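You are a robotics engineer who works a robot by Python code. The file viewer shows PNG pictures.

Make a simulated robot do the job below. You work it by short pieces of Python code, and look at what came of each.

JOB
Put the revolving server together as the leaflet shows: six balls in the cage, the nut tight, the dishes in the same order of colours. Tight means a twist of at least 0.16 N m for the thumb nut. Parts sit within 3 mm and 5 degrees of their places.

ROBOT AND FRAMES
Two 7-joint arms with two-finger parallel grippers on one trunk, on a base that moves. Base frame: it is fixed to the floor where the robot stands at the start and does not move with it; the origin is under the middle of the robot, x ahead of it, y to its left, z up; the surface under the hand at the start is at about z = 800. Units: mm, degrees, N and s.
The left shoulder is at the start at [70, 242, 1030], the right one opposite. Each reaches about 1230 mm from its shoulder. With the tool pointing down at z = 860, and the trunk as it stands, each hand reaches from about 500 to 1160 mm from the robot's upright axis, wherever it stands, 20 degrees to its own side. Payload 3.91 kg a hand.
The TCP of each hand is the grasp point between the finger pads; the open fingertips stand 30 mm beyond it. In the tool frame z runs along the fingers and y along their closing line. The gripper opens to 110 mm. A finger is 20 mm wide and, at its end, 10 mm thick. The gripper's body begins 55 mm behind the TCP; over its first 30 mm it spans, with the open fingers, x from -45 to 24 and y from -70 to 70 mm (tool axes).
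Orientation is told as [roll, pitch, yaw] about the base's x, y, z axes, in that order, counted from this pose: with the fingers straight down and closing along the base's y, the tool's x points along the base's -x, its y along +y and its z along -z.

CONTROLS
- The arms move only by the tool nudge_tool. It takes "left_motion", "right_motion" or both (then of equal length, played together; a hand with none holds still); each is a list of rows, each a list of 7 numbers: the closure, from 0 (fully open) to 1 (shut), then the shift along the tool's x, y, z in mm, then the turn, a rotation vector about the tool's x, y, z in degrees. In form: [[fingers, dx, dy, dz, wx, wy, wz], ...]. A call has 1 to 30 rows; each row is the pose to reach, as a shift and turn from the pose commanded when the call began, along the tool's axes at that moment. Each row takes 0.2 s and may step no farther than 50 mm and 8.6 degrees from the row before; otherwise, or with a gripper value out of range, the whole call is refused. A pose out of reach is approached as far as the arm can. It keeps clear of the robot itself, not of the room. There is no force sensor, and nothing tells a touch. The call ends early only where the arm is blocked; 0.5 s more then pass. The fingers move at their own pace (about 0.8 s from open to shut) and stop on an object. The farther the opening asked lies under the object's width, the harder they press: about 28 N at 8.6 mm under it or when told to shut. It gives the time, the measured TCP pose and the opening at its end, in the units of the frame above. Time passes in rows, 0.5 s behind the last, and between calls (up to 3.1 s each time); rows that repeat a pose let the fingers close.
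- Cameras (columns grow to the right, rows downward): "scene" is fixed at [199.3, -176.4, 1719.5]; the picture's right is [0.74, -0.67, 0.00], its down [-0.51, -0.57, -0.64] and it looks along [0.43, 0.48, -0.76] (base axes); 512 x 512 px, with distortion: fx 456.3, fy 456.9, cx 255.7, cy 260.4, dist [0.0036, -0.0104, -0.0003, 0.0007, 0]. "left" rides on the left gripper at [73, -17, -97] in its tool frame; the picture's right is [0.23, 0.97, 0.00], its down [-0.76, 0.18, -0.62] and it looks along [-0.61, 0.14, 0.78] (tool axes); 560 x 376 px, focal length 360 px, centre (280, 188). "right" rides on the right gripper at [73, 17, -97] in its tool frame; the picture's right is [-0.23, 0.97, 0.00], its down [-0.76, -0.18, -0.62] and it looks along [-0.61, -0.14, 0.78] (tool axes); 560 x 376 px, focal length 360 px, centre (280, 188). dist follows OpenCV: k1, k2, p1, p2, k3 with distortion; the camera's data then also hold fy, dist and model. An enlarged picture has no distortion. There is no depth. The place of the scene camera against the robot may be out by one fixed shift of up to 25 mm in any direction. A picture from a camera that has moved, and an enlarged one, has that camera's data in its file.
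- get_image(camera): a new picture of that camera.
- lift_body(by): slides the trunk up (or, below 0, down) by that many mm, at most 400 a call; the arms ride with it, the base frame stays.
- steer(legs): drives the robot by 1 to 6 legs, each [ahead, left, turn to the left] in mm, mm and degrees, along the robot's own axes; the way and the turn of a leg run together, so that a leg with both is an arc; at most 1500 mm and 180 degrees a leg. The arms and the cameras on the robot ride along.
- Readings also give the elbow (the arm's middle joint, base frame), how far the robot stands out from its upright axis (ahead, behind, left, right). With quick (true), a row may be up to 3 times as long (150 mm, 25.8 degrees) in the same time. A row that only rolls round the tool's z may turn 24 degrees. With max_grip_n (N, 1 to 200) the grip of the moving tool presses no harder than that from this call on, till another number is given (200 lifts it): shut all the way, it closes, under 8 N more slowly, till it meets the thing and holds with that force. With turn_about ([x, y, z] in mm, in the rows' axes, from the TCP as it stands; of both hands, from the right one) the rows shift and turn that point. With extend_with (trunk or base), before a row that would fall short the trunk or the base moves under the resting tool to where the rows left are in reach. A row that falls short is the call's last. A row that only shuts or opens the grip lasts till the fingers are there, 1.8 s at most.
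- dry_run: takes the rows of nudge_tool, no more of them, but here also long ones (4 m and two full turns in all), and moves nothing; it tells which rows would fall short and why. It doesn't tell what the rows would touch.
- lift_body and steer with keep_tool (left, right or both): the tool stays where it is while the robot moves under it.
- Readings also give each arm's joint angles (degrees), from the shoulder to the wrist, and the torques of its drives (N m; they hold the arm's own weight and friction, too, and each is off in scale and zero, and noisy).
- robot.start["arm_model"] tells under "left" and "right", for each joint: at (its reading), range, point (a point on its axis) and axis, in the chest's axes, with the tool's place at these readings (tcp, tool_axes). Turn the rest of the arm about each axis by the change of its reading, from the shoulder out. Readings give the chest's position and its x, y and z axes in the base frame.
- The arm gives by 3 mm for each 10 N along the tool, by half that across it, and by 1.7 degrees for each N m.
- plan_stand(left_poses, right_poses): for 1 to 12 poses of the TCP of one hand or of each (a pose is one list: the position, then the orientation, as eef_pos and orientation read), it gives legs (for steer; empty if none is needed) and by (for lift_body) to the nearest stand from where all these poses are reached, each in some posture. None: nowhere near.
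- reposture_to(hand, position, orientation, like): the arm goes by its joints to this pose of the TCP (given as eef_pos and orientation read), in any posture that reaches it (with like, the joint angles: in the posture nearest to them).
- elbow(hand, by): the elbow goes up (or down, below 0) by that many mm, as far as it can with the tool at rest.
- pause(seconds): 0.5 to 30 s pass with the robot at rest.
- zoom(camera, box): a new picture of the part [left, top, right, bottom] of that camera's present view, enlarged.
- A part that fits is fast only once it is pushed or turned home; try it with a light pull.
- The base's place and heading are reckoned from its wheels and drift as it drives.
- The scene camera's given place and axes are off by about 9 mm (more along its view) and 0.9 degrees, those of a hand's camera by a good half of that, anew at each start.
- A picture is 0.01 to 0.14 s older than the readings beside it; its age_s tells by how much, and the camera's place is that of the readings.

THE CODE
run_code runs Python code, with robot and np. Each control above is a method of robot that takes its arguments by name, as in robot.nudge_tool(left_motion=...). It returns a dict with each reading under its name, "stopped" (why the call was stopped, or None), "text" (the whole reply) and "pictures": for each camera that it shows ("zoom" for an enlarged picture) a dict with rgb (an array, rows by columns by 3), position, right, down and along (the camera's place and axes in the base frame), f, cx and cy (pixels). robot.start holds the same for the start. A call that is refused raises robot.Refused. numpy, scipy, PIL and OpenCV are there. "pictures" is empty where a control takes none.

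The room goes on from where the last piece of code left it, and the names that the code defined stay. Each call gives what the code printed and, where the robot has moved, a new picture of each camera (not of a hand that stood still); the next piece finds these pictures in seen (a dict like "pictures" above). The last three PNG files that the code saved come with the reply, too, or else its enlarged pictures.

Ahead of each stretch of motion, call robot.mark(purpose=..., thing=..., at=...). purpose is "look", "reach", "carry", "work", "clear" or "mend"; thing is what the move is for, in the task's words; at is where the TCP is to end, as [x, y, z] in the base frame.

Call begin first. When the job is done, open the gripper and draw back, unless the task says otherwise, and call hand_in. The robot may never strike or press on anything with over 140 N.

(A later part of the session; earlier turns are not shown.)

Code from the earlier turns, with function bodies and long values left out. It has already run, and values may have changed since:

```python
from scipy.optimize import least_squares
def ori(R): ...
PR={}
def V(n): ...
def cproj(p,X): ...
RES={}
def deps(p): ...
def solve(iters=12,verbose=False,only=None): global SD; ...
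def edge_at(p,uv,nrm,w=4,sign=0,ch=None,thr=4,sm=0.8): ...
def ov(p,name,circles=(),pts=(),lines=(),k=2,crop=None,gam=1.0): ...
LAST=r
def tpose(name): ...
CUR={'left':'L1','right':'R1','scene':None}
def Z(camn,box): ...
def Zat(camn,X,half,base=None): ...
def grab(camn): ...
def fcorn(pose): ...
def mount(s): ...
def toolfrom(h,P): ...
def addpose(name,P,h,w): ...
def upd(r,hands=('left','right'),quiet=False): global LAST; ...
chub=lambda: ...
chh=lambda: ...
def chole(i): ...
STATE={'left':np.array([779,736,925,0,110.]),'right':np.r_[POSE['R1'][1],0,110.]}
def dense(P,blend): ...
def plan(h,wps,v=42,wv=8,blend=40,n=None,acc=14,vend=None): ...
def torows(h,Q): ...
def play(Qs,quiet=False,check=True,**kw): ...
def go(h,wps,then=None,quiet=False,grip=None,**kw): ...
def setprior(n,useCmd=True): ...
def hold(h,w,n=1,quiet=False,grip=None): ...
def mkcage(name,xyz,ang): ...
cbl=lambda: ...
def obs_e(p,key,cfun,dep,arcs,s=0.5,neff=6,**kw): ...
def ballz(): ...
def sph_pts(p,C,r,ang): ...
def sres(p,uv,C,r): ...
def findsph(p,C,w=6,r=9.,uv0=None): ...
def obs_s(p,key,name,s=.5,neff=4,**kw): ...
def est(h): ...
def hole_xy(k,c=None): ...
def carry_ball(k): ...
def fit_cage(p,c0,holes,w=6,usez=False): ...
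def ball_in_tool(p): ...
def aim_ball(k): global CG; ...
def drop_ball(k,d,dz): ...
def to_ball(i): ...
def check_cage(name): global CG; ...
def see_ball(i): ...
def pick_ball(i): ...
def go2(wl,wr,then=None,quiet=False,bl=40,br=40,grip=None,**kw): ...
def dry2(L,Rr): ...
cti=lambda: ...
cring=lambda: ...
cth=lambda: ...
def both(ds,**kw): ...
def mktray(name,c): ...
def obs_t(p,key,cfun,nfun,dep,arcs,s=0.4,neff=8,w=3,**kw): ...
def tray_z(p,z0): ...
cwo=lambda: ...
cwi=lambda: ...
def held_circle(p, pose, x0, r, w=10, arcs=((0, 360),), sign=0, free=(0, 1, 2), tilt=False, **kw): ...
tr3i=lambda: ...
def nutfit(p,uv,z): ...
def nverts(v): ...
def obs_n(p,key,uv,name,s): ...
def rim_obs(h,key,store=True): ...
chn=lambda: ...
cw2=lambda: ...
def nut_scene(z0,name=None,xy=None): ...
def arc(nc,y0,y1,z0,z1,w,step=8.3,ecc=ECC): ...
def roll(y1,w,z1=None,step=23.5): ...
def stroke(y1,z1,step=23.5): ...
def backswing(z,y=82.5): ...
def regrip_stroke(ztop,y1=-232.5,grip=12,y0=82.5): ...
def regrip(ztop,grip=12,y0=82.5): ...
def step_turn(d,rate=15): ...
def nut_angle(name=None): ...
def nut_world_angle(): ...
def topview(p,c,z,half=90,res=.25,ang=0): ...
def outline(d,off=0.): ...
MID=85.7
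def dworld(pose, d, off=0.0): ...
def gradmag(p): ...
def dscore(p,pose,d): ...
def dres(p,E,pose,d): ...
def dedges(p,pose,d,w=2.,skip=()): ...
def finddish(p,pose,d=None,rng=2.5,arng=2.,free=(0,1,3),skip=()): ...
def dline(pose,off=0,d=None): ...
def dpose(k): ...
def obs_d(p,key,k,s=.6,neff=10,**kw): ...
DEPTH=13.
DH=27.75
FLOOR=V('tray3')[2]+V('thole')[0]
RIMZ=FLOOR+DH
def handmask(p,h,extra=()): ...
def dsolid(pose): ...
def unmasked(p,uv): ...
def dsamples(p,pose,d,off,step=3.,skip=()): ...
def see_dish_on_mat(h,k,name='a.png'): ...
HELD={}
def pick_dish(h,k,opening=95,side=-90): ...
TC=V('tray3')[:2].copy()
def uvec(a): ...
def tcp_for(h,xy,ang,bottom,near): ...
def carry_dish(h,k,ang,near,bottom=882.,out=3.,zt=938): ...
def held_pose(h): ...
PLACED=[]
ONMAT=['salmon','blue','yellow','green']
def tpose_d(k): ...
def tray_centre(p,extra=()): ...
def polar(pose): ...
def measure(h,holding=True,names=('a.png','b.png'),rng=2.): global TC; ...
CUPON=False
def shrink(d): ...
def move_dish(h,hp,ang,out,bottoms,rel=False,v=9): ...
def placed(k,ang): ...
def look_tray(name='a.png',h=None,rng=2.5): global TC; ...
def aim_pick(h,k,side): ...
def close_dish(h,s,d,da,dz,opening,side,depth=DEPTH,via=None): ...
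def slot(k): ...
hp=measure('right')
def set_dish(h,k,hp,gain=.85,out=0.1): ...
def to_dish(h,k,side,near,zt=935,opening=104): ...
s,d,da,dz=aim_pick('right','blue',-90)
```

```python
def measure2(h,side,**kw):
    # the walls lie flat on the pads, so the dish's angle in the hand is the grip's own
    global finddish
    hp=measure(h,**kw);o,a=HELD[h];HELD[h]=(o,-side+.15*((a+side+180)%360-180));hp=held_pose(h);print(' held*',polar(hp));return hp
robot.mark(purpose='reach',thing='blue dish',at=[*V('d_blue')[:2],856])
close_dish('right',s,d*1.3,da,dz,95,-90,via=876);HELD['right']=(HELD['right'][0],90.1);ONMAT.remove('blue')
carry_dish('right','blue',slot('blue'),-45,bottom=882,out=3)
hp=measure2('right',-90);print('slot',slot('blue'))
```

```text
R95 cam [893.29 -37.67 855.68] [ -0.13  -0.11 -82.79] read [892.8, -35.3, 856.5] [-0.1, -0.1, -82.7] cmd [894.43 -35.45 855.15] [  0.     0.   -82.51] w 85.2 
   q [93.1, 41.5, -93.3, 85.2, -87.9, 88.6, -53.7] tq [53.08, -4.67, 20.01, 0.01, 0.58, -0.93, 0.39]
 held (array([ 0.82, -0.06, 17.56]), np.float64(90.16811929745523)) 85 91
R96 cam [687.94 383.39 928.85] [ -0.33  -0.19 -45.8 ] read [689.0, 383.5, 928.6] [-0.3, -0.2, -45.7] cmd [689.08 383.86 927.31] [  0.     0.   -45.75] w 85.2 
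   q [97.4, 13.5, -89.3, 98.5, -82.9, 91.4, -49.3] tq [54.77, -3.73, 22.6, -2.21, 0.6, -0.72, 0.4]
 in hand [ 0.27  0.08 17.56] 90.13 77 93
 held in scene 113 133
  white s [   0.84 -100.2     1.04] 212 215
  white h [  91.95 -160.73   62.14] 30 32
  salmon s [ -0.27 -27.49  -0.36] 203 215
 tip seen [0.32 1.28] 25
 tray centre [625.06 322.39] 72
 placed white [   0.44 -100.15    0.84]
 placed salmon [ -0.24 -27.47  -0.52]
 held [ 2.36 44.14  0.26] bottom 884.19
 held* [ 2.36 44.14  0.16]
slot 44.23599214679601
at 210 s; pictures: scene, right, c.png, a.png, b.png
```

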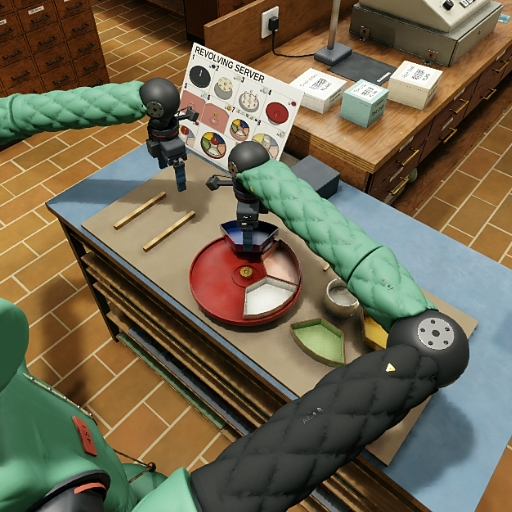

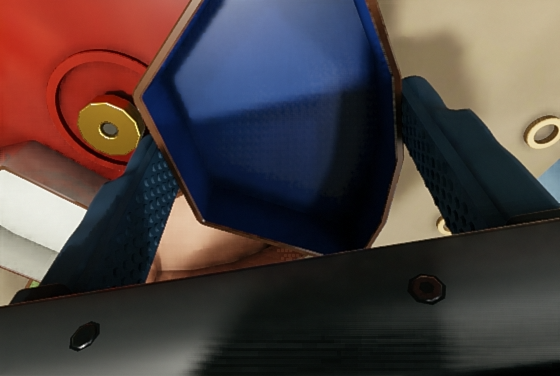

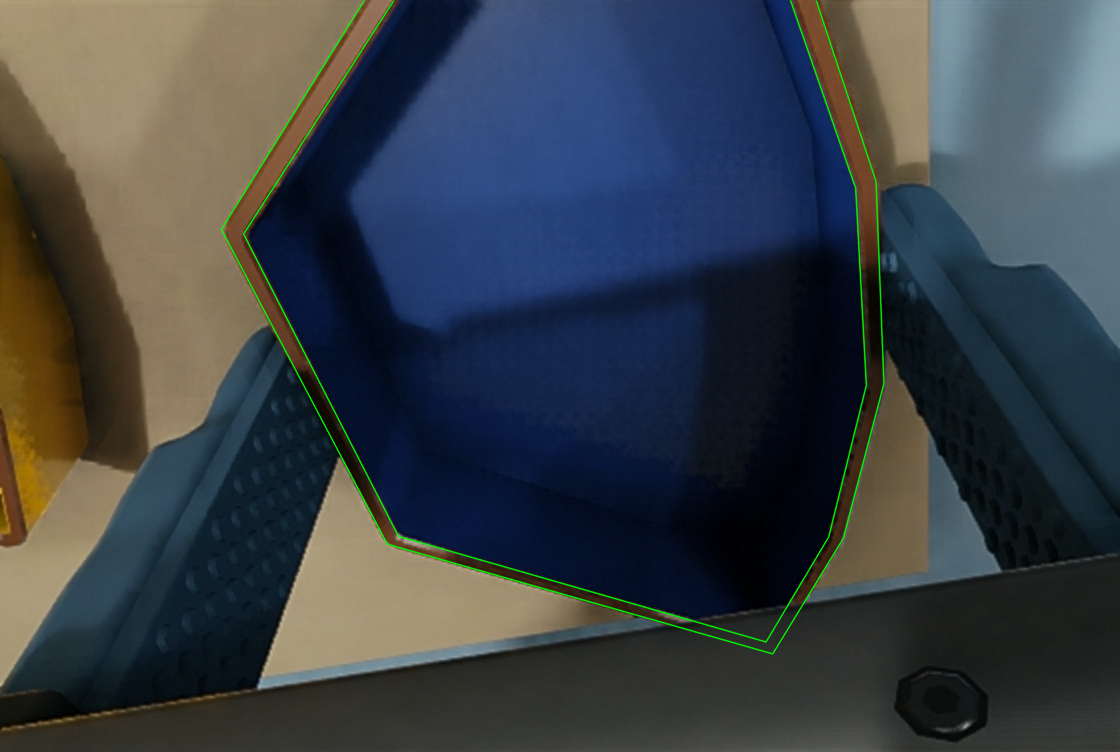

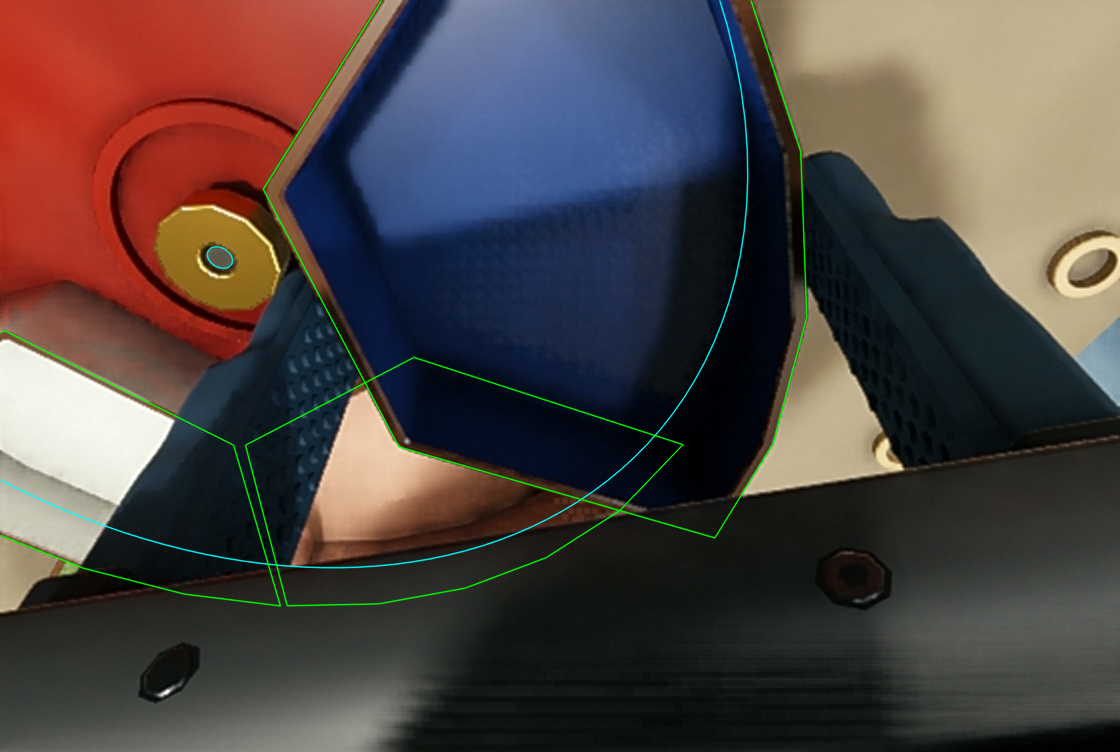

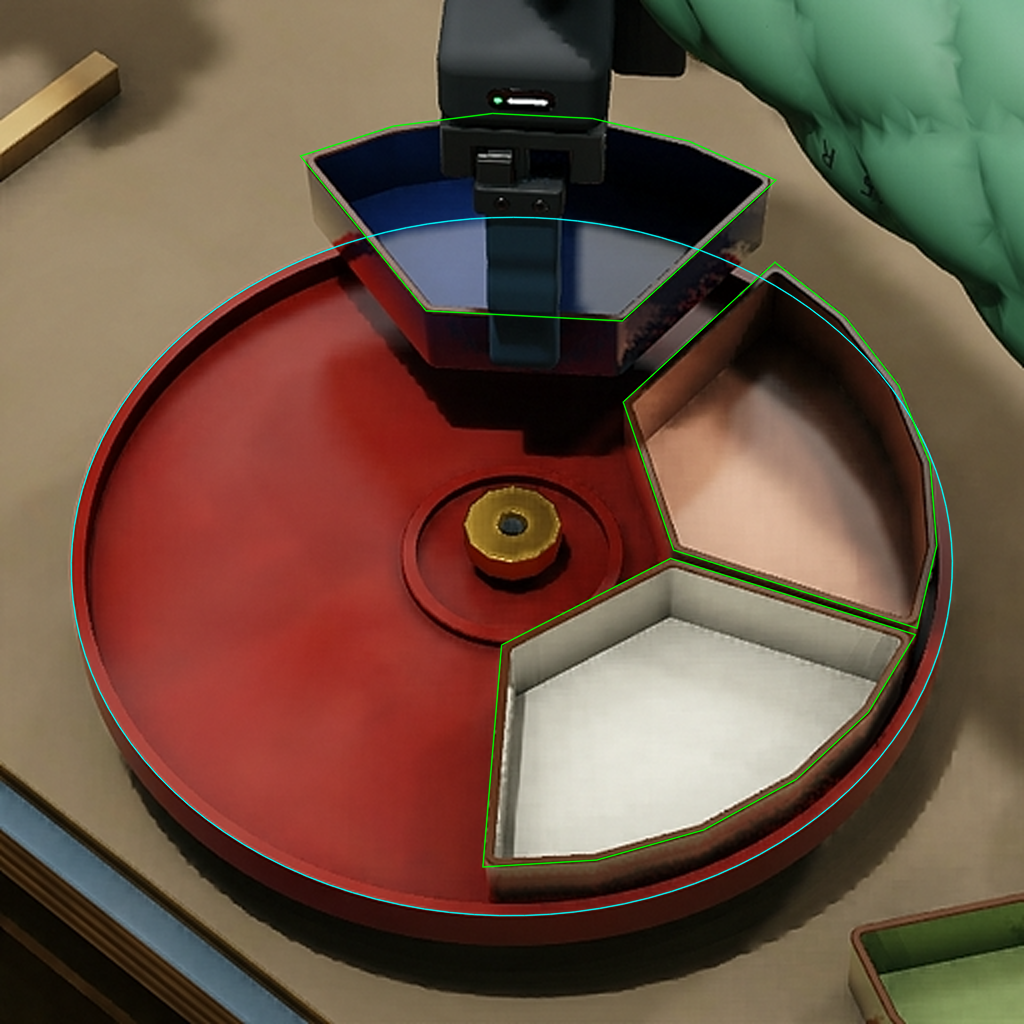

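```python
def finddish(p,pose,d=None,rng=2.5,arng=2.,free=(0,1,3),skip=()):
    d=V('dish') if d is None else d;pose=np.array(pose,float);free=list(free);p0=pose.copy()
    for R_,A_,n in((rng,arng,7),(rng/3,arng/3,5)):
        if R_<=0: break
        G=[pose+[dx,dy,0,da] for dx in np.linspace(-R_,R_,n) for dy in np.linspace(-R_,R_,n) for da in np.linspace(-A_,A_,5)]
        def sc(g):
            m=len(dsamples(p,g,d,0,4.)[0]);return dscore(p,g,d)/max(m,1)*(1-.01*np.linalg.norm((g-p0)[:2]))
        pose=G[int(np.argmax([sc(g) for g in G]))]
    for ww in(2.5,2):
        E=dedges(p,pose,d,ww,skip)
        if sum(len(e[0]) for e in E)<8: return pose,E,0,1
        def f(x):
            q=pose.copy();q[free]=x;return np.r_[dres(p,E,q,d),(q-p0)[free]/6]
        s=least_squares(f,pose[free],loss='cauchy',f_scale=.5);pose[free]=s.x
    r=f(s.x)[:-len(free)];return pose,E,int((np.abs(r)<1).sum()),len(r)
NUT=np.array([625.3,323.1,865.8,14.75,19.75])
def nut_edges(p):
    c=NUT.copy();I=np.repeat(np.arange(12),3);k=np.tile([.25,.5,.75],12)[:,None]
    def res(uv,I,c):
        q=cproj(p,nverts(c));a=q[I];b=q[(I+1)%12];t=(b-a)/np.linalg.norm(b-a,axis=1)[:,None];return (uv-a)[:,0]*t[:,1]-(uv-a)[:,1]*t[:,0]
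    for ww in(7,3):
        q=cproj(p,nverts(c));uv=q[I]*(1-k)+q[(I+1)%12]*k;t=q[(I+1)%12]-q[I];t/=np.linalg.norm(t,axis=1)[:,None];n=np.stack([t[:,1],-t[:,0]],1);n*=np.sign(((uv-cproj(p,c[:3]))*n).sum(1))[:,None]
        ok=unmasked(p,uv);e,ids=edge_at(p,uv[ok],n[ok],w=ww,sign=-1,ch=[0,1,0],thr=3);J=I[ok][ids]
        if len(e)<14: return None
        s=least_squares(lambda x:res(e,J,np.r_[x,c[2:]]),c[:2],loss='cauchy',f_scale=.7);c[:2]=s.x
    return c,(lambda:res(e,J,NUT)),len(e),float(np.median(np.abs(s.fun)))
def measure(h,holding=True,names=('a.png','b.png'),rng=1.5,side=None):
    global TC
    n=CUR[h];wrap=lambda a:(a+180)%360-180;keys=[];free=[n];setprior(n)
    ph=Z(h,[0,0,560,376]);ps=Zat('scene',np.r_[TC,872],66)
    def add(key,p,E,posef,dep,m,s=.5):
        sg=s*np.sqrt(max(1,m/8));RES[key]=(deps(p)+dep,lambda:dres(p,E,posef(),V('dish'))/sg);keys.append(key)
    ex=[]
    if holding:
        pz=Z(h,[40,0,500,309]);pz['mask']=handmask(pz,h);R,t,_=est(h)
        pose,E,a,b=finddish(pz,held_pose(h),free=(0,1,2,3),rng=0);new=R.T@(pose[:3]-t);an=wrap(pose[3]-ori(R)[2])
        print(' in hand',new,round(an,2),a,b);HELD[h]=((HELD[h][0]+new)/2 if np.abs(new-HELD[h][0]).max()<1 else new,HELD[h][1] if abs(an-HELD[h][1])<1 else an)
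        ps['mask']=handmask(ps,h);pose,E,a,b=finddish(ps,held_pose(h),rng=1.5,arng=.6)
        if a>25 and a>.6*b: add('m_held',ps,E,lambda:held_pose(h),[n],b)
        print(' held in scene',polar(pose),a,b);ex=[dsolid(held_pose(h))]
    ps['mask']=handmask(ps,h,ex);ph['mask']=handmask(ph,h,ex)
    for k in PLACED:
        free.append('t_'+k);PR['t_'+k][1][:]=V('t_'+k);PR['t_'+k][2][:]=[1.5,1.5,1.]
        for p,nm in((ps,'s'),(ph,'h')):
            if len(dsamples(p,tpose_d(k),V('dish'),0)[0])<14: continue
            pose,E,a,b=finddish(p,tpose_d(k),rng=rng,arng=rng*.6)
            if a>20 and a>.6*b: add(f'm_{k}_{nm}',p,E,(lambda k=k:tpose_d(k)),['t_'+k],b,s=.5 if nm=='s' else .8)
            print(' ',k,nm,polar(pose),a,b)
    if not CUPON:
        pt=Zat(h,NUT[:3],75);pt['mask']=handmask(pt,h,ex+[dsolid(tpose_d(k)) for k in PLACED]);o=nut_edges(pt)
        if o is not None:
            print(' nut seen',o[0][:2]-NUT[:2],o[2],round(o[3],2))
            if o[3]<.8: RES['m_nut']=(deps(pt),lambda:o[1]()/1.6);keys.append('m_nut')
    ps['mask']=handmask(ps,h,ex+[dsolid(tpose_d(k)) for k in PLACED]);c,m=tray_centre(ps);print(' tray centre',c,m)
    if m>45: TC=c
    solve(6,only=free)
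    for k in keys: del RES[k]
    for k in PLACED: print(' placed',k,polar(tpose_d(k)))
    L=[dline(tpose_d(k)) for k in PLACED]+([dline(held_pose(h))] if holding else [])
    ov(ph,names[0],[np.r_[TC,V('tray3')[2],131]],lines=L+[nverts(NUT)]);ov(ps,names[1],[np.r_[TC,V('tray3')[2],135]],lines=L)
    if holding: hp=held_pose(h);print(' held',polar(hp),'bottom',round(hp[2]-DH,2));return hp
hp=measure('right',names=(None,None));print('slot',slot('blue'))
```

```text
in hand [ 0.28  0.08 17.53] 90.15 76 93
 held in scene [ 3.51 44.47 -0.56] 116 135
  white s [   0.85 -100.2     1.04] 210 215
  white h [  -2.64 -100.37    1.75] 31 33
  salmon s [ -0.28 -27.51  -0.32] 199 215
 nut seen [0.25 0.91] 30 0.5
 tray centre [625.05 322.38] 76
 placed white [   0.49 -100.15    0.82]
 placed salmon [ -0.26 -27.47  -0.51]
 held [ 2.52 44.12  0.2 ] bottom 883.91
slot 44.23661238965656
at 210 s; pictures: 529_zoom.png, 530_zoom.png, 531_zoom.png
```

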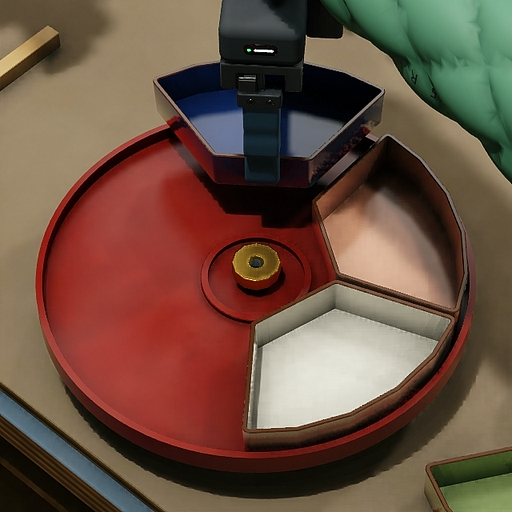

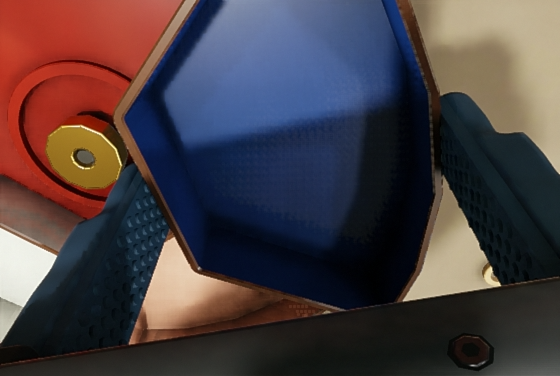

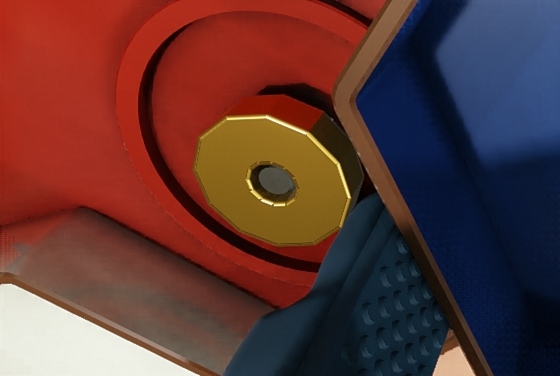

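```python
move_dish('right',hp,slot('blue'),0,[(0.1,872),(1,864),(1,861.5)])
hp=measure('right');print('slot',slot('blue'))
```

```text
move [-1.12 -0.95] -0.06
R97 cam [688.32 381.75 905.18] [ -0.4   -0.28 -45.74] read [688.5, 382.2, 905.3] [-0.3, -0.2, -45.7] cmd [687.96 382.91 904.89] [  0.    0.  -45.8] w 85.2 
   q [96.1, 13.6, -90.3, 98.8, -84.4, 90.3, -49.2] tq [54.44, -3.43, 22.18, -1.26, 0.39, -0.96, 0.26]
 in hand [ 0.27  0.06 17.54] 90.09 77 94
 held in scene [ 3.12 43.92  0.49] 111 131
  white s [   0.85 -100.19    1.04] 209 215
  salmon s [ -0.07 -27.71  -0.27] 143 164
 nut seen [-0.81 -0.78] 27 0.67
 tray centre [625.05 322.37] 74
 placed white [   0.87 -100.2     1.01]
 placed salmon [ -0.18 -27.58  -0.49]
 held [ 2.43 43.82  0.53] bottom 860.13
slot 44.19101116637188
at 211 s; pictures: scene, right, a.png, b.png
```

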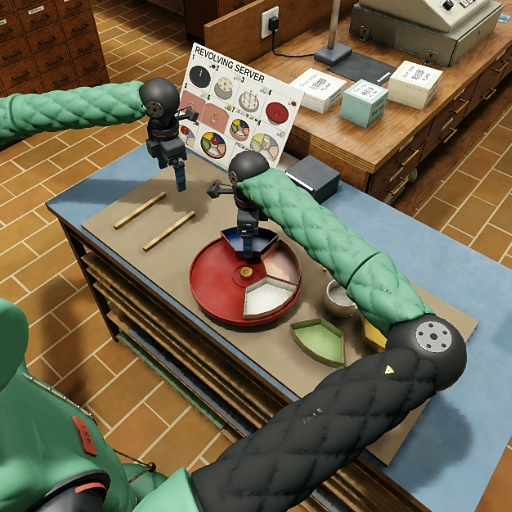

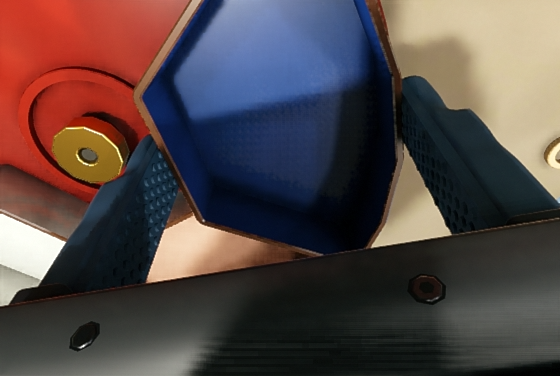

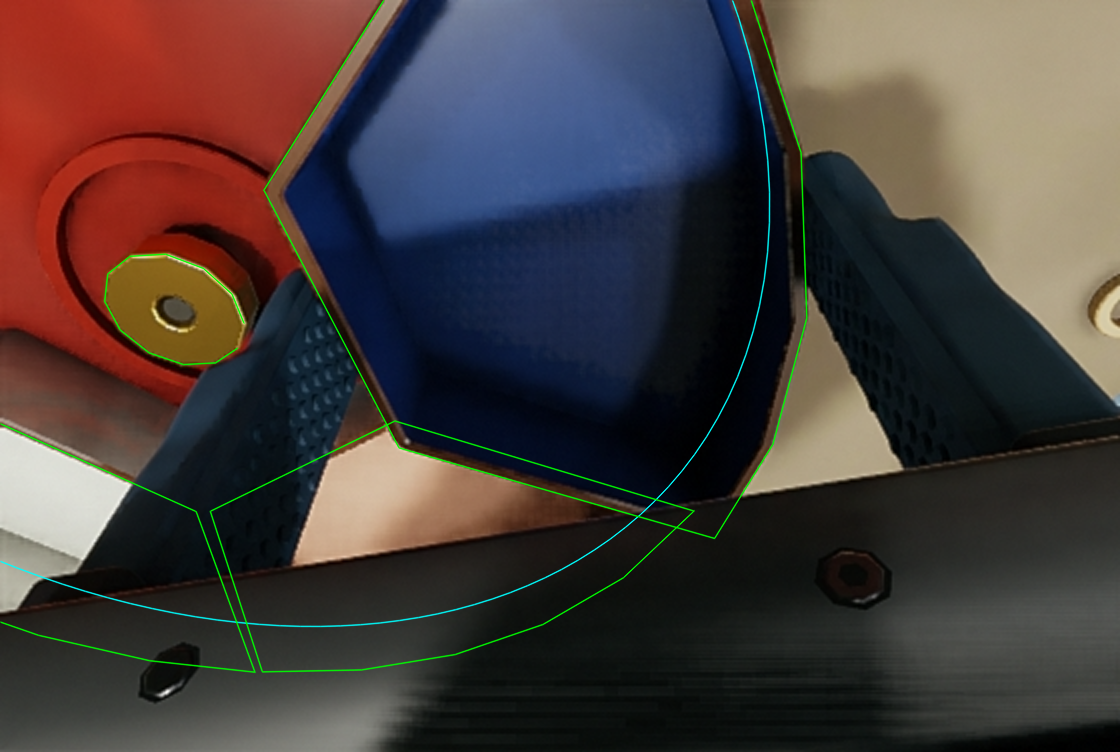

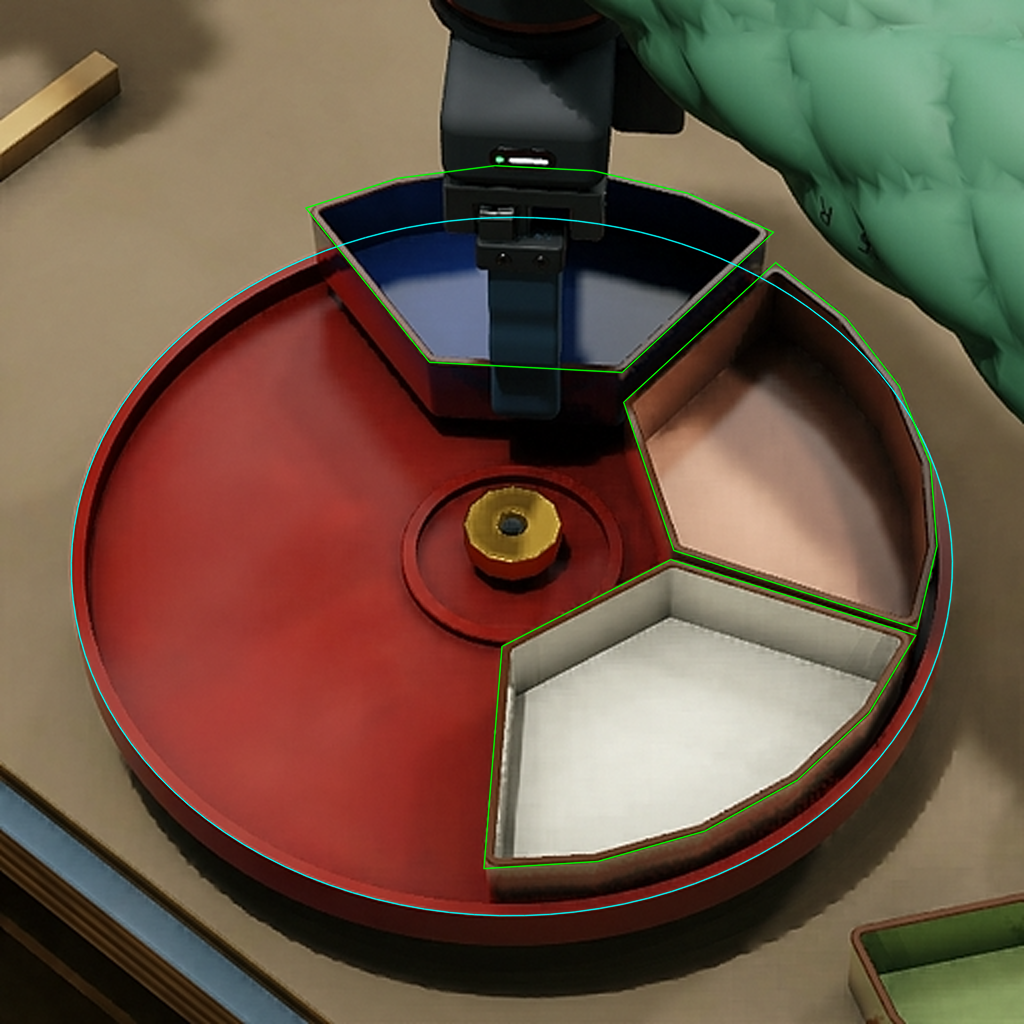

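```python
s=STATE['right'].copy();ang=slot('blue');d=(TC+(MID+.1)*uvec(ang)-hp[:2])*.92;print(d)
Q=np.array([np.r_[s[:2]+d*.6,s[2],s[3]-.1,78],np.r_[s[:2]+d,s[2],s[3]-.1,78],np.r_[s[:2]+d,s[2]-1,s[3]-.1,78],np.r_[s[:2]+d,s[2]-3.5,s[3]-.1,78],np.r_[s[:2]+d,s[2]-6,s[3]-.1,78]])
play({'right':Q});hp=measure('right');print('slot',slot('blue'))
```

```text
[-1.91 -1.11]
R98 cam [685.72 381.58 900.25] [ -0.3   -0.2  -45.85] read [686.1, 382.4, 900.1] [-0.3, -0.2, -45.7] cmd [686.05 381.79 898.89] [  0.    0.  -45.9] w 85.2 
   q [95.8, 13.7, -90.5, 99.2, -84.8, 90.1, -48.9] tq [53.97, -3.49, 21.59, -1.27, 0.65, -0.76, 0.48]
 in hand [ 0.26  0.05 17.63] 90.09 81 93
 held in scene [ 1.12 44.67 -0.32] 115 136
  white s [   0.85 -100.19    1.03] 209 215
  salmon s [ -0.08 -27.7   -0.29] 140 160
 nut seen [-0.56 -0.23] 24 0.6
 tray centre [625.05 322.39] 71
 placed white [   0.89 -100.19    1.01]
 placed salmon [ -0.16 -27.6   -0.51]
 held [ 0.27 44.51 -0.19] bottom 854.81
slot 44.17780569467155
at 212 s; pictures: scene, right, a.png, b.png
```

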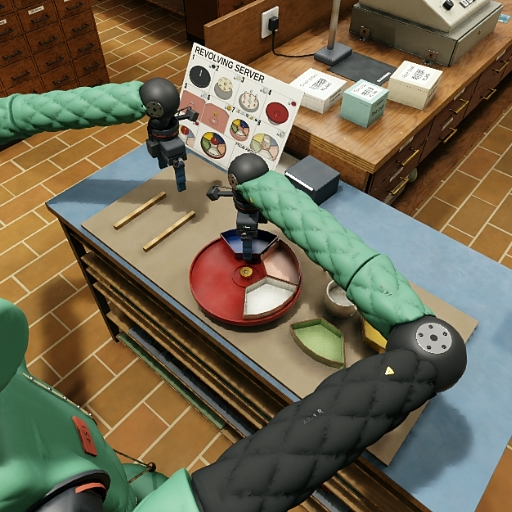

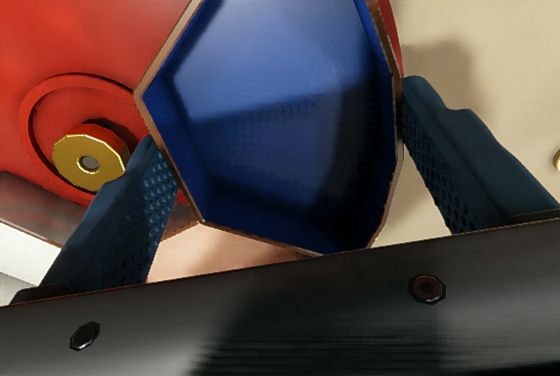

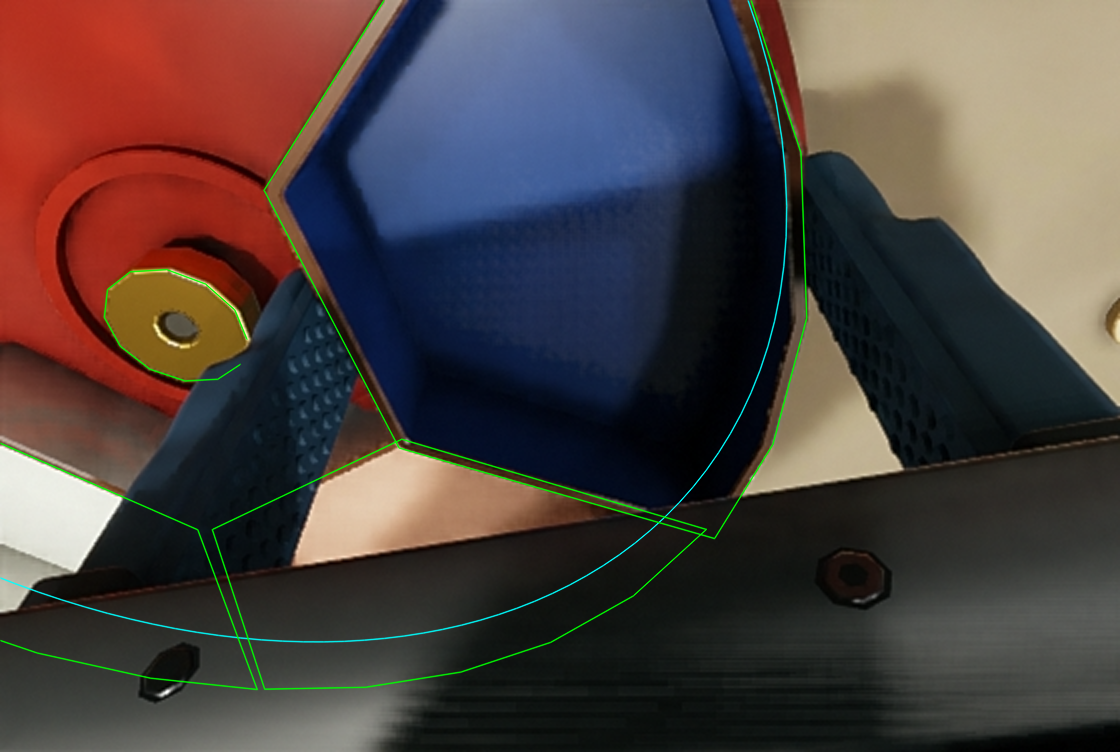

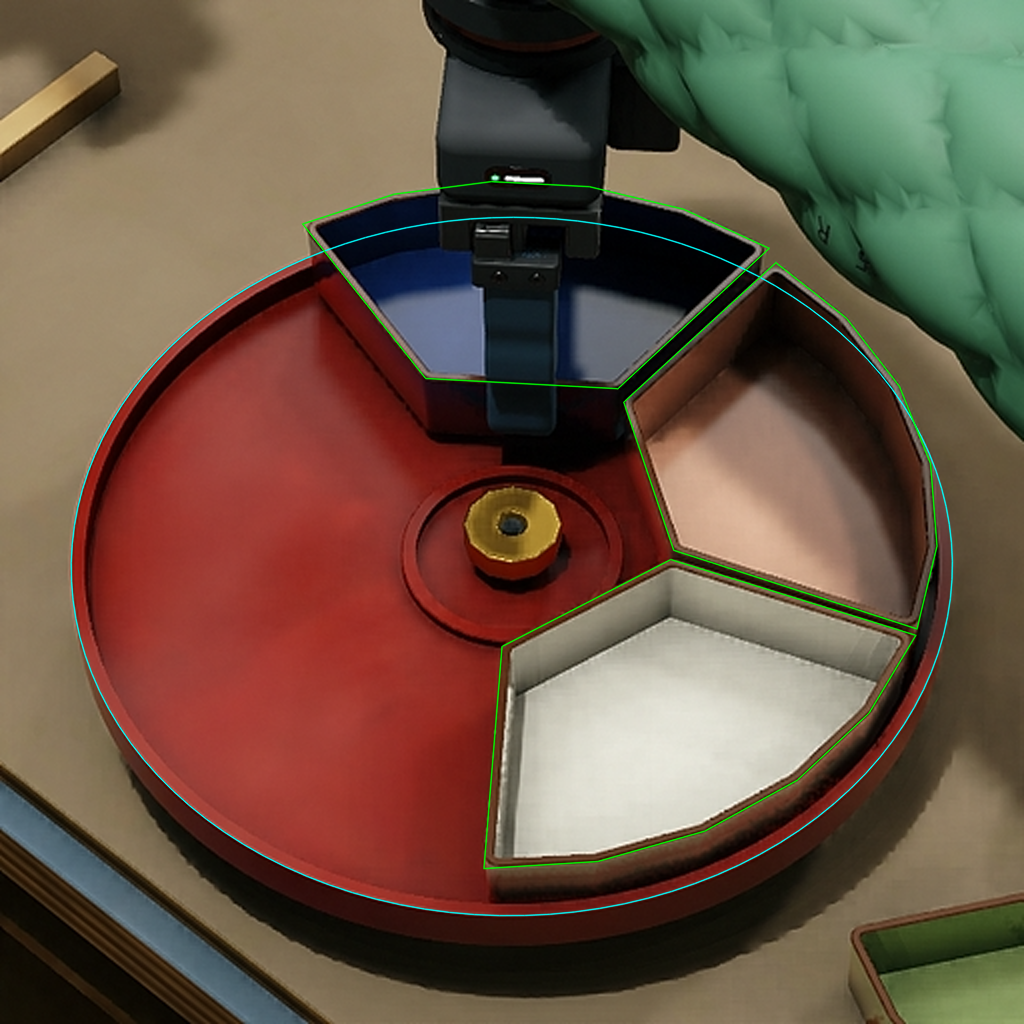

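```python
set_dish('right','blue',hp,gain=.55);to_dish('right','yellow',-90,-81);look_tray('b.png')
s,d,da,dz=aim_pick('right','yellow',-90)
```

```text
move [ 0.12 -0.26] -0.1
R99 cam [686.37 379.2  894.59] [ -0.15  -0.12 -46.24] read [686.7, 380.8, 893.3] [-0.2, 0.0, -46.2] cmd [686.18 381.53 893.38] [  0.   0. -46.] w 93.4 
   q [95.4, 13.9, -90.7, 99.4, -85.2, 89.6, -48.5] tq [52.44, -3.45, 21.11, -0.99, 0.56, -0.73, 0.44]
R100 cam [760.81   3.65 892.37] [ -0.17  -0.41 -81.41] read [759.9, 3.6, 892.1] [-0.1, -0.5, -81.5] cmd [760.81   5.9  890.  ] [  0.     0.   -81.27] w 104.5 
   q [97.3, 47.8, -93.3, 105.9, -85.3, 90.7, -40.7] tq [47.63, -7.02, 21.46, -1.25, 0.58, -0.68, 0.34]
white 195 212; salmon 207 215; blue 149 211; centre [625.25 322.42] 73
  white [   0.8  -100.76    0.88]
  salmon [ -0.31 -28.01  -1.01]
  blue [-2.64 43.24  0.11]
 dish seen [760.38   6.79 837.9    8.61] 133 156 known [760.81   5.9  839.13   8.73]
 corr [-0.2   3.38] -0.16 1.12
at 217 s; pictures: scene, right, b.png, a.png
```

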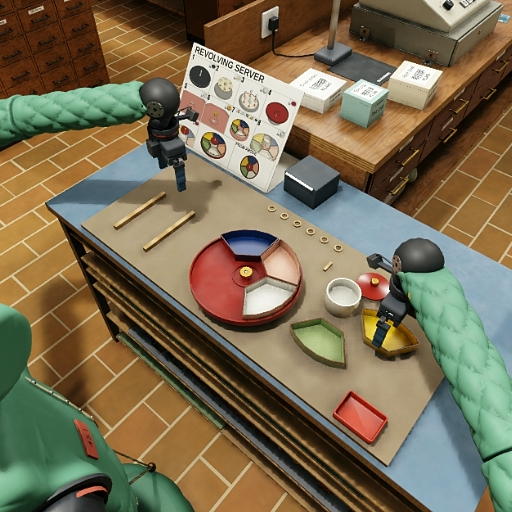

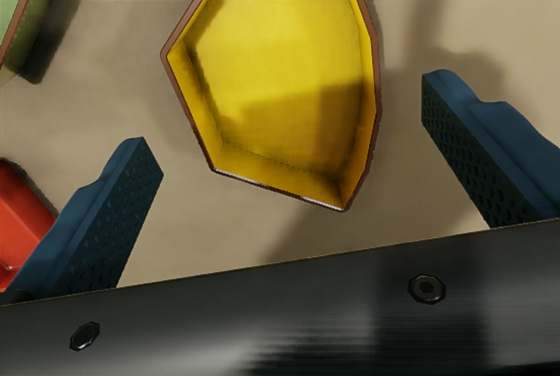

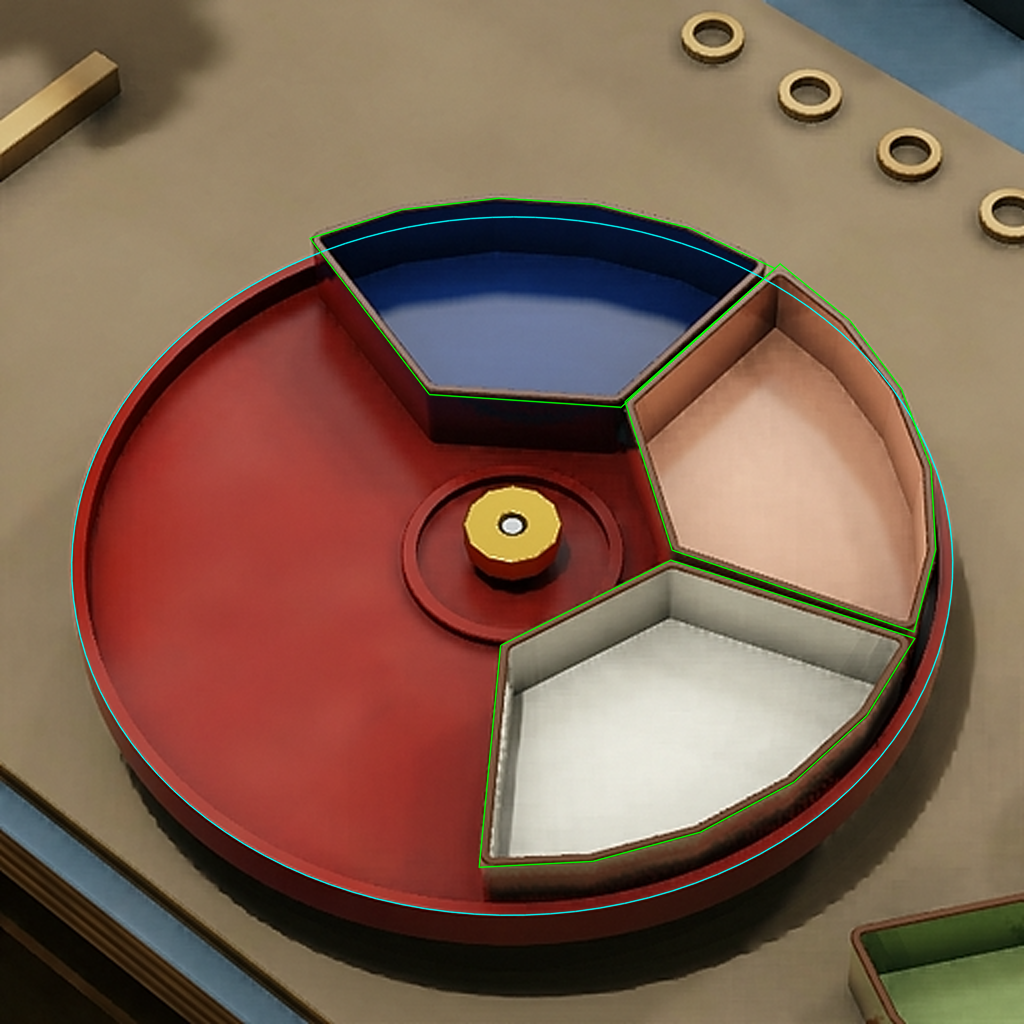

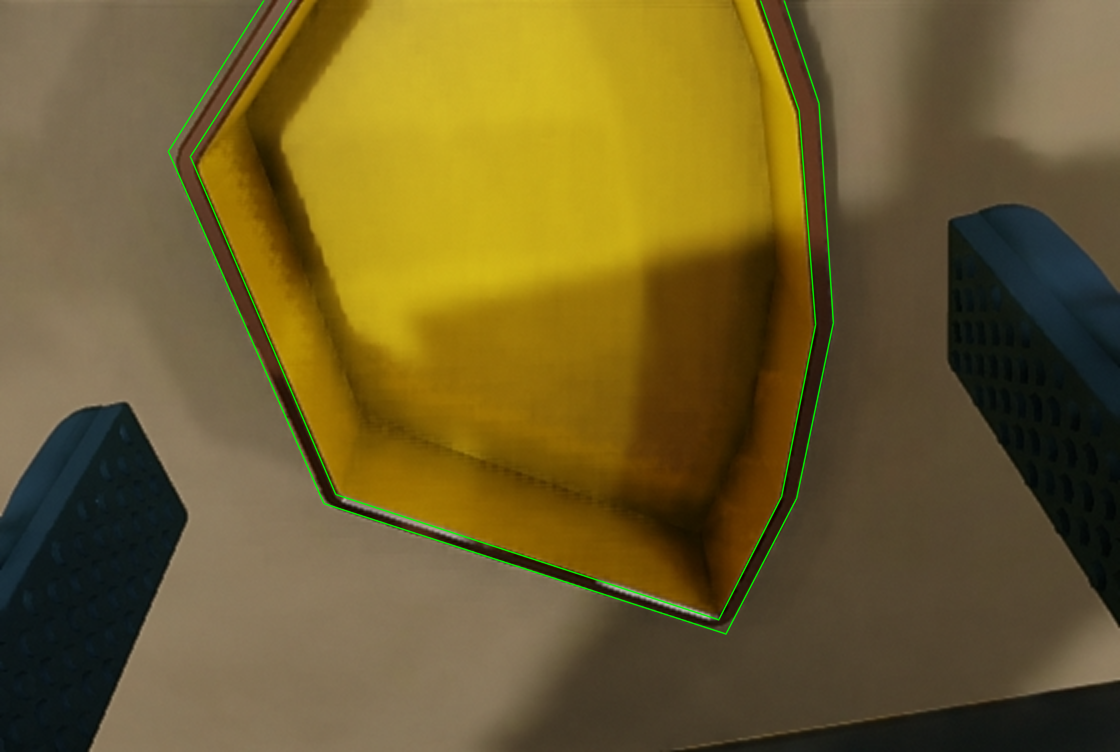

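```python
def dish_hi(k,name=None,starts=(-2,-1,0,1)):
    p=Zat('scene',tpose_d(k)[:3],43);m=np.zeros((512,512),np.uint8)
    for hh in('left','right'): m|=handmask(p,hh)
    p['mask']=m;a0=polar(tpose_d(k))[1];best=None
    for o in starts:
        pose,E,a,b=finddish(p,np.r_[TC+(MID+o)*uvec(a0),RIMZ,a0],rng=1,arng=1)
        if best is None or a>best[1]: best=(pose,a,b)
    pose=best[0];PR['t_'+k][0][:]=pose[[0,1,3]];print(k,polar(pose),best[1:]);ov(p,name,lines=[dline(pose),dline(pose,V('dish')[3])]);return p
p=dish_hi('blue','a.png');dish_hi('salmon');dish_hi('white');ov(p,'b.png');
```

```text
blue [-0.31 43.9  -0.17] (170, 215)
salmon [ -0.27 -27.98  -0.92] (173, 215)
white [   0.83 -100.73    0.85] (203, 215)
at 217 s; pictures: a.png, b.png
```

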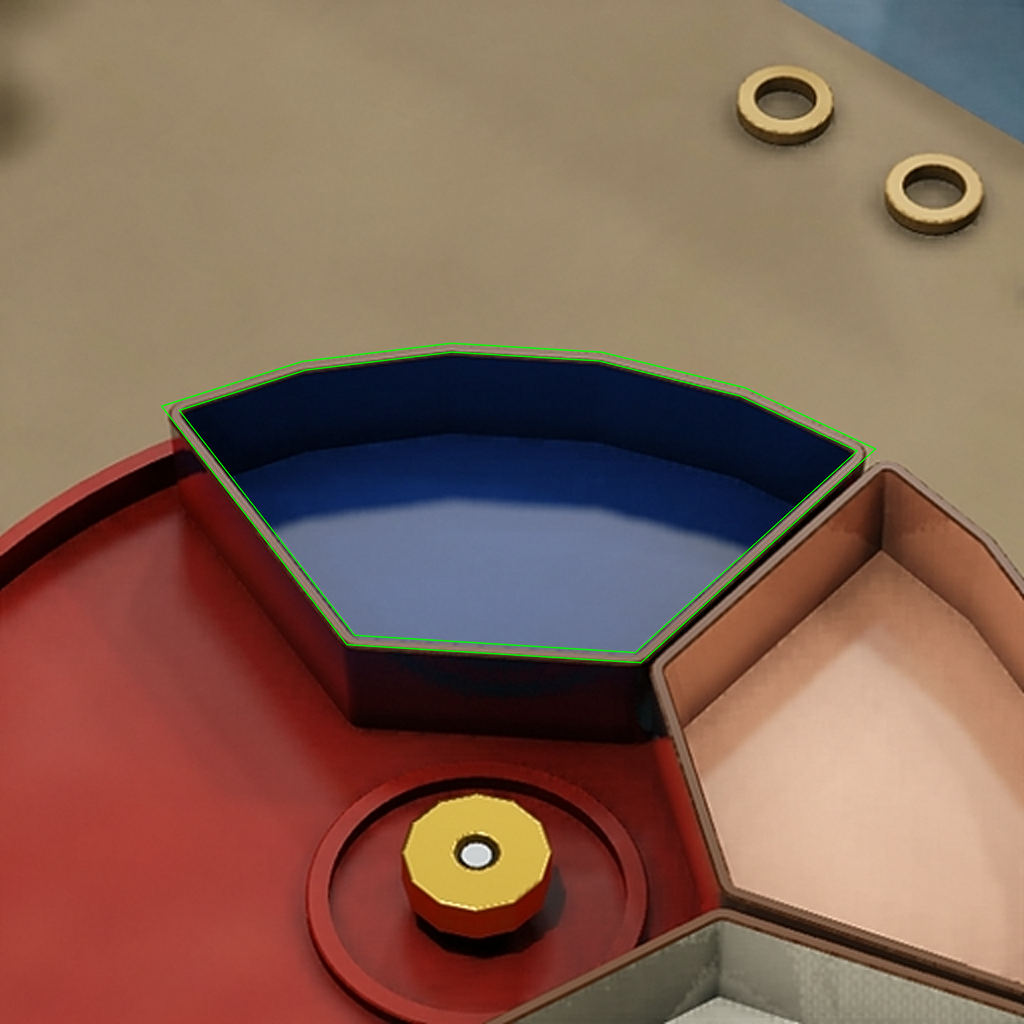

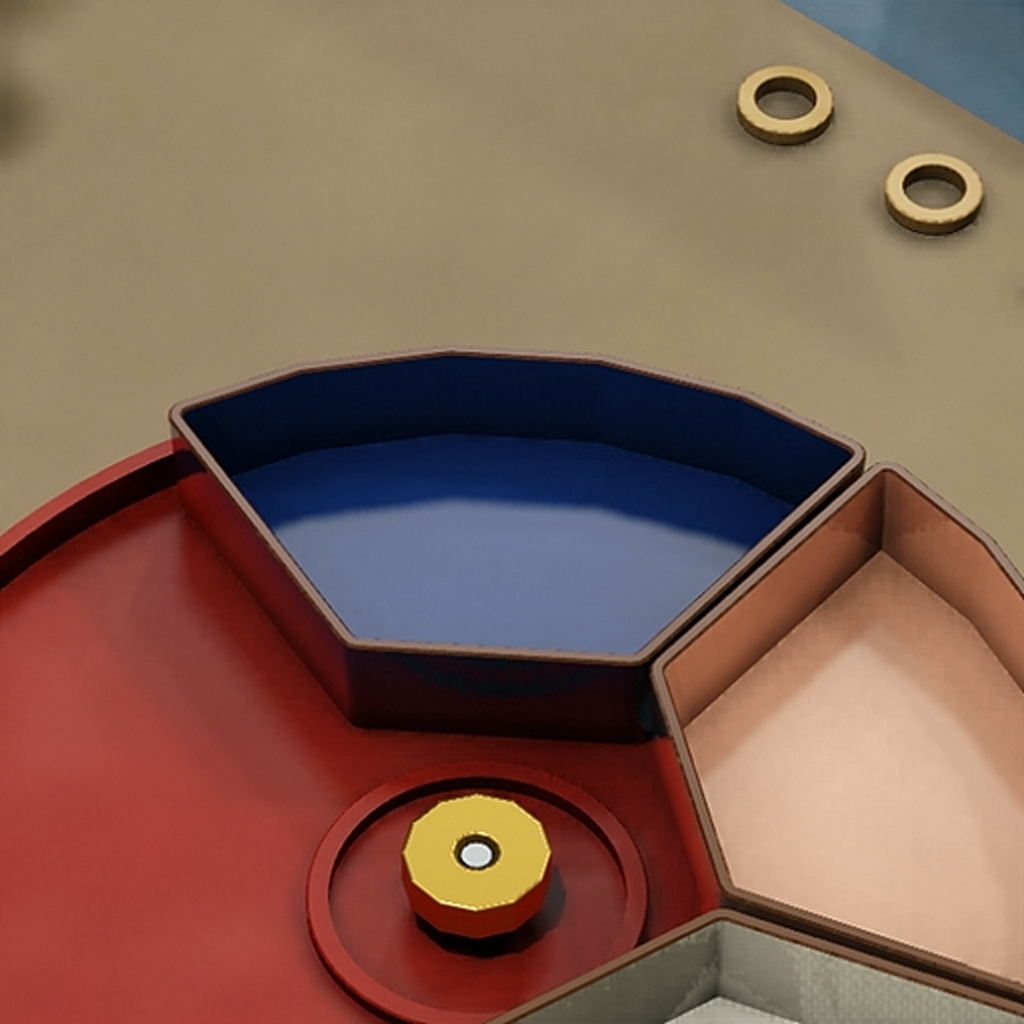

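```python
robot.mark(purpose='reach',thing='yellow dish',at=[*V('d_yellow')[:2],856])
close_dish('right',s,d,da,dz,95,-90,via=876);print(HELD['right'])
```

```text
R101 cam [758.95   7.09 857.01] [ -0.04  -0.46 -81.33] read [760.5, 8.0, 855.8] [-0.1, -0.4, -81.3] cmd [760.68   8.22 854.58] [  0.     0.   -81.39] w 85.1 
   q [94.8, 47.7, -94.1, 106.3, -87.6, 88.6, -40.3] tq [47.61, -6.5, 20.98, -1.11, 0.44, -1.0, 0.29]
 held (array([-1.71, -0.01, 17.18]), np.float64(90.07148422038819)) 80 93
(array([-1.71, -0.01, 17.18]), np.float64(90.07148422038819))
at 219 s; pictures: scene, right, c.png
```

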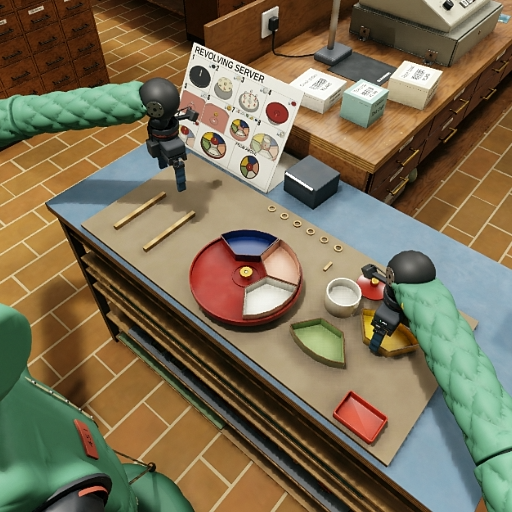

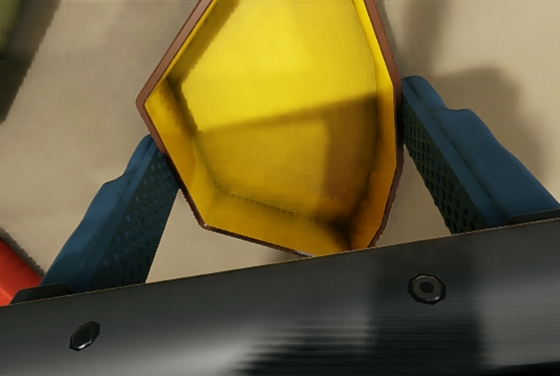

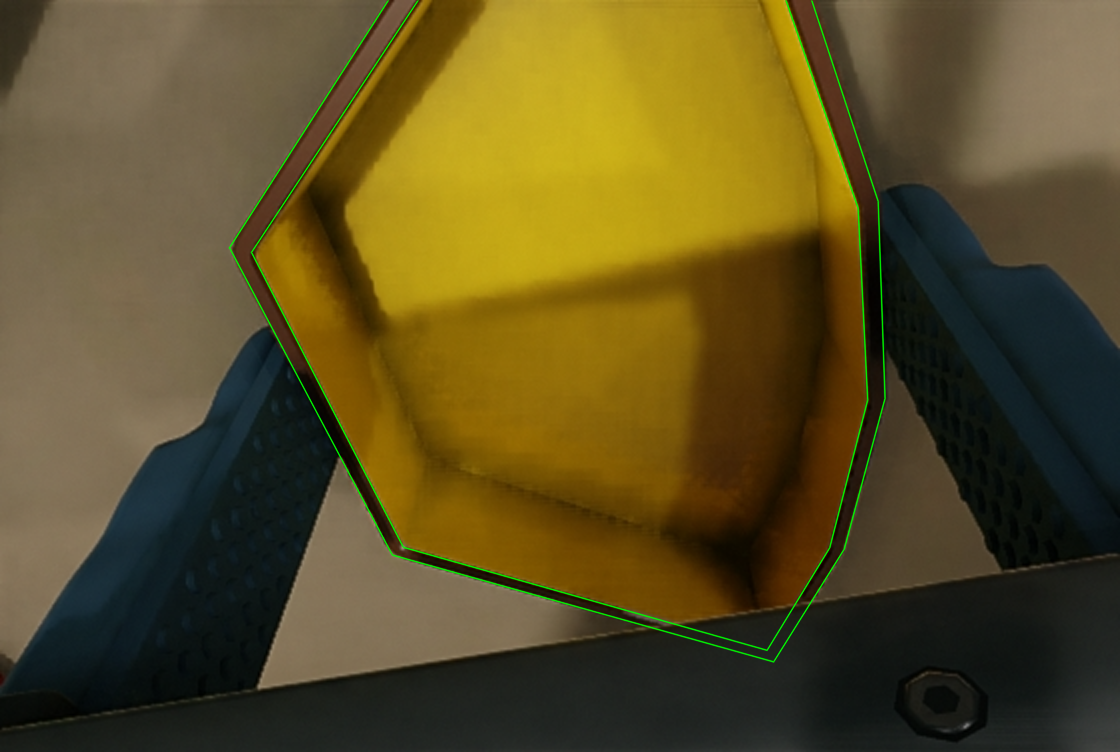

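```python
ONMAT.remove('yellow');print(slot('yellow'))
carry_dish('right','yellow',slot('yellow'),26,bottom=882,out=3); hp=measure('right')
```

```text
115.70582759672232
R102 cam [585.25 401.68 927.68] [-0.1  -0.12 25.17] read [584.6, 401.2, 927.8] [-0.2, -0.1, 25.2] cmd [585.24 401.61 926.93] [ 0.    0.   25.63] w 85.1 
   q [96.7, 12.2, -86.3, 109.1, -82.9, 92.6, -108.0] tq [51.11, -2.93, 20.97, -1.57, 0.51, -0.81, 0.36]
 in hand [-1.58  0.08 16.37] 89.77 64 91
 held in scene [  3.67 115.53  -0.49] 73 75
  white s [   0.85 -100.66    0.61] 184 214
  salmon s [ -0.49 -28.14  -0.43] 145 171
  salmon h [ -1.11 -28.71   0.26] 22 30
  blue s [-2.83 43.29  1.3 ] 69 91
 nut seen [ 0.07 -0.79] 27 0.51
 tray centre [625.28 322.35] 31
 placed white [   0.8  -100.64    0.72]
 placed salmon [ -0.79 -28.17  -0.2 ]
 placed blue [-2.55 43.18  1.08]
 held [  3.81 115.61  -0.36] bottom 882.85
at 223 s; pictures: scene, right, a.png, b.png
```

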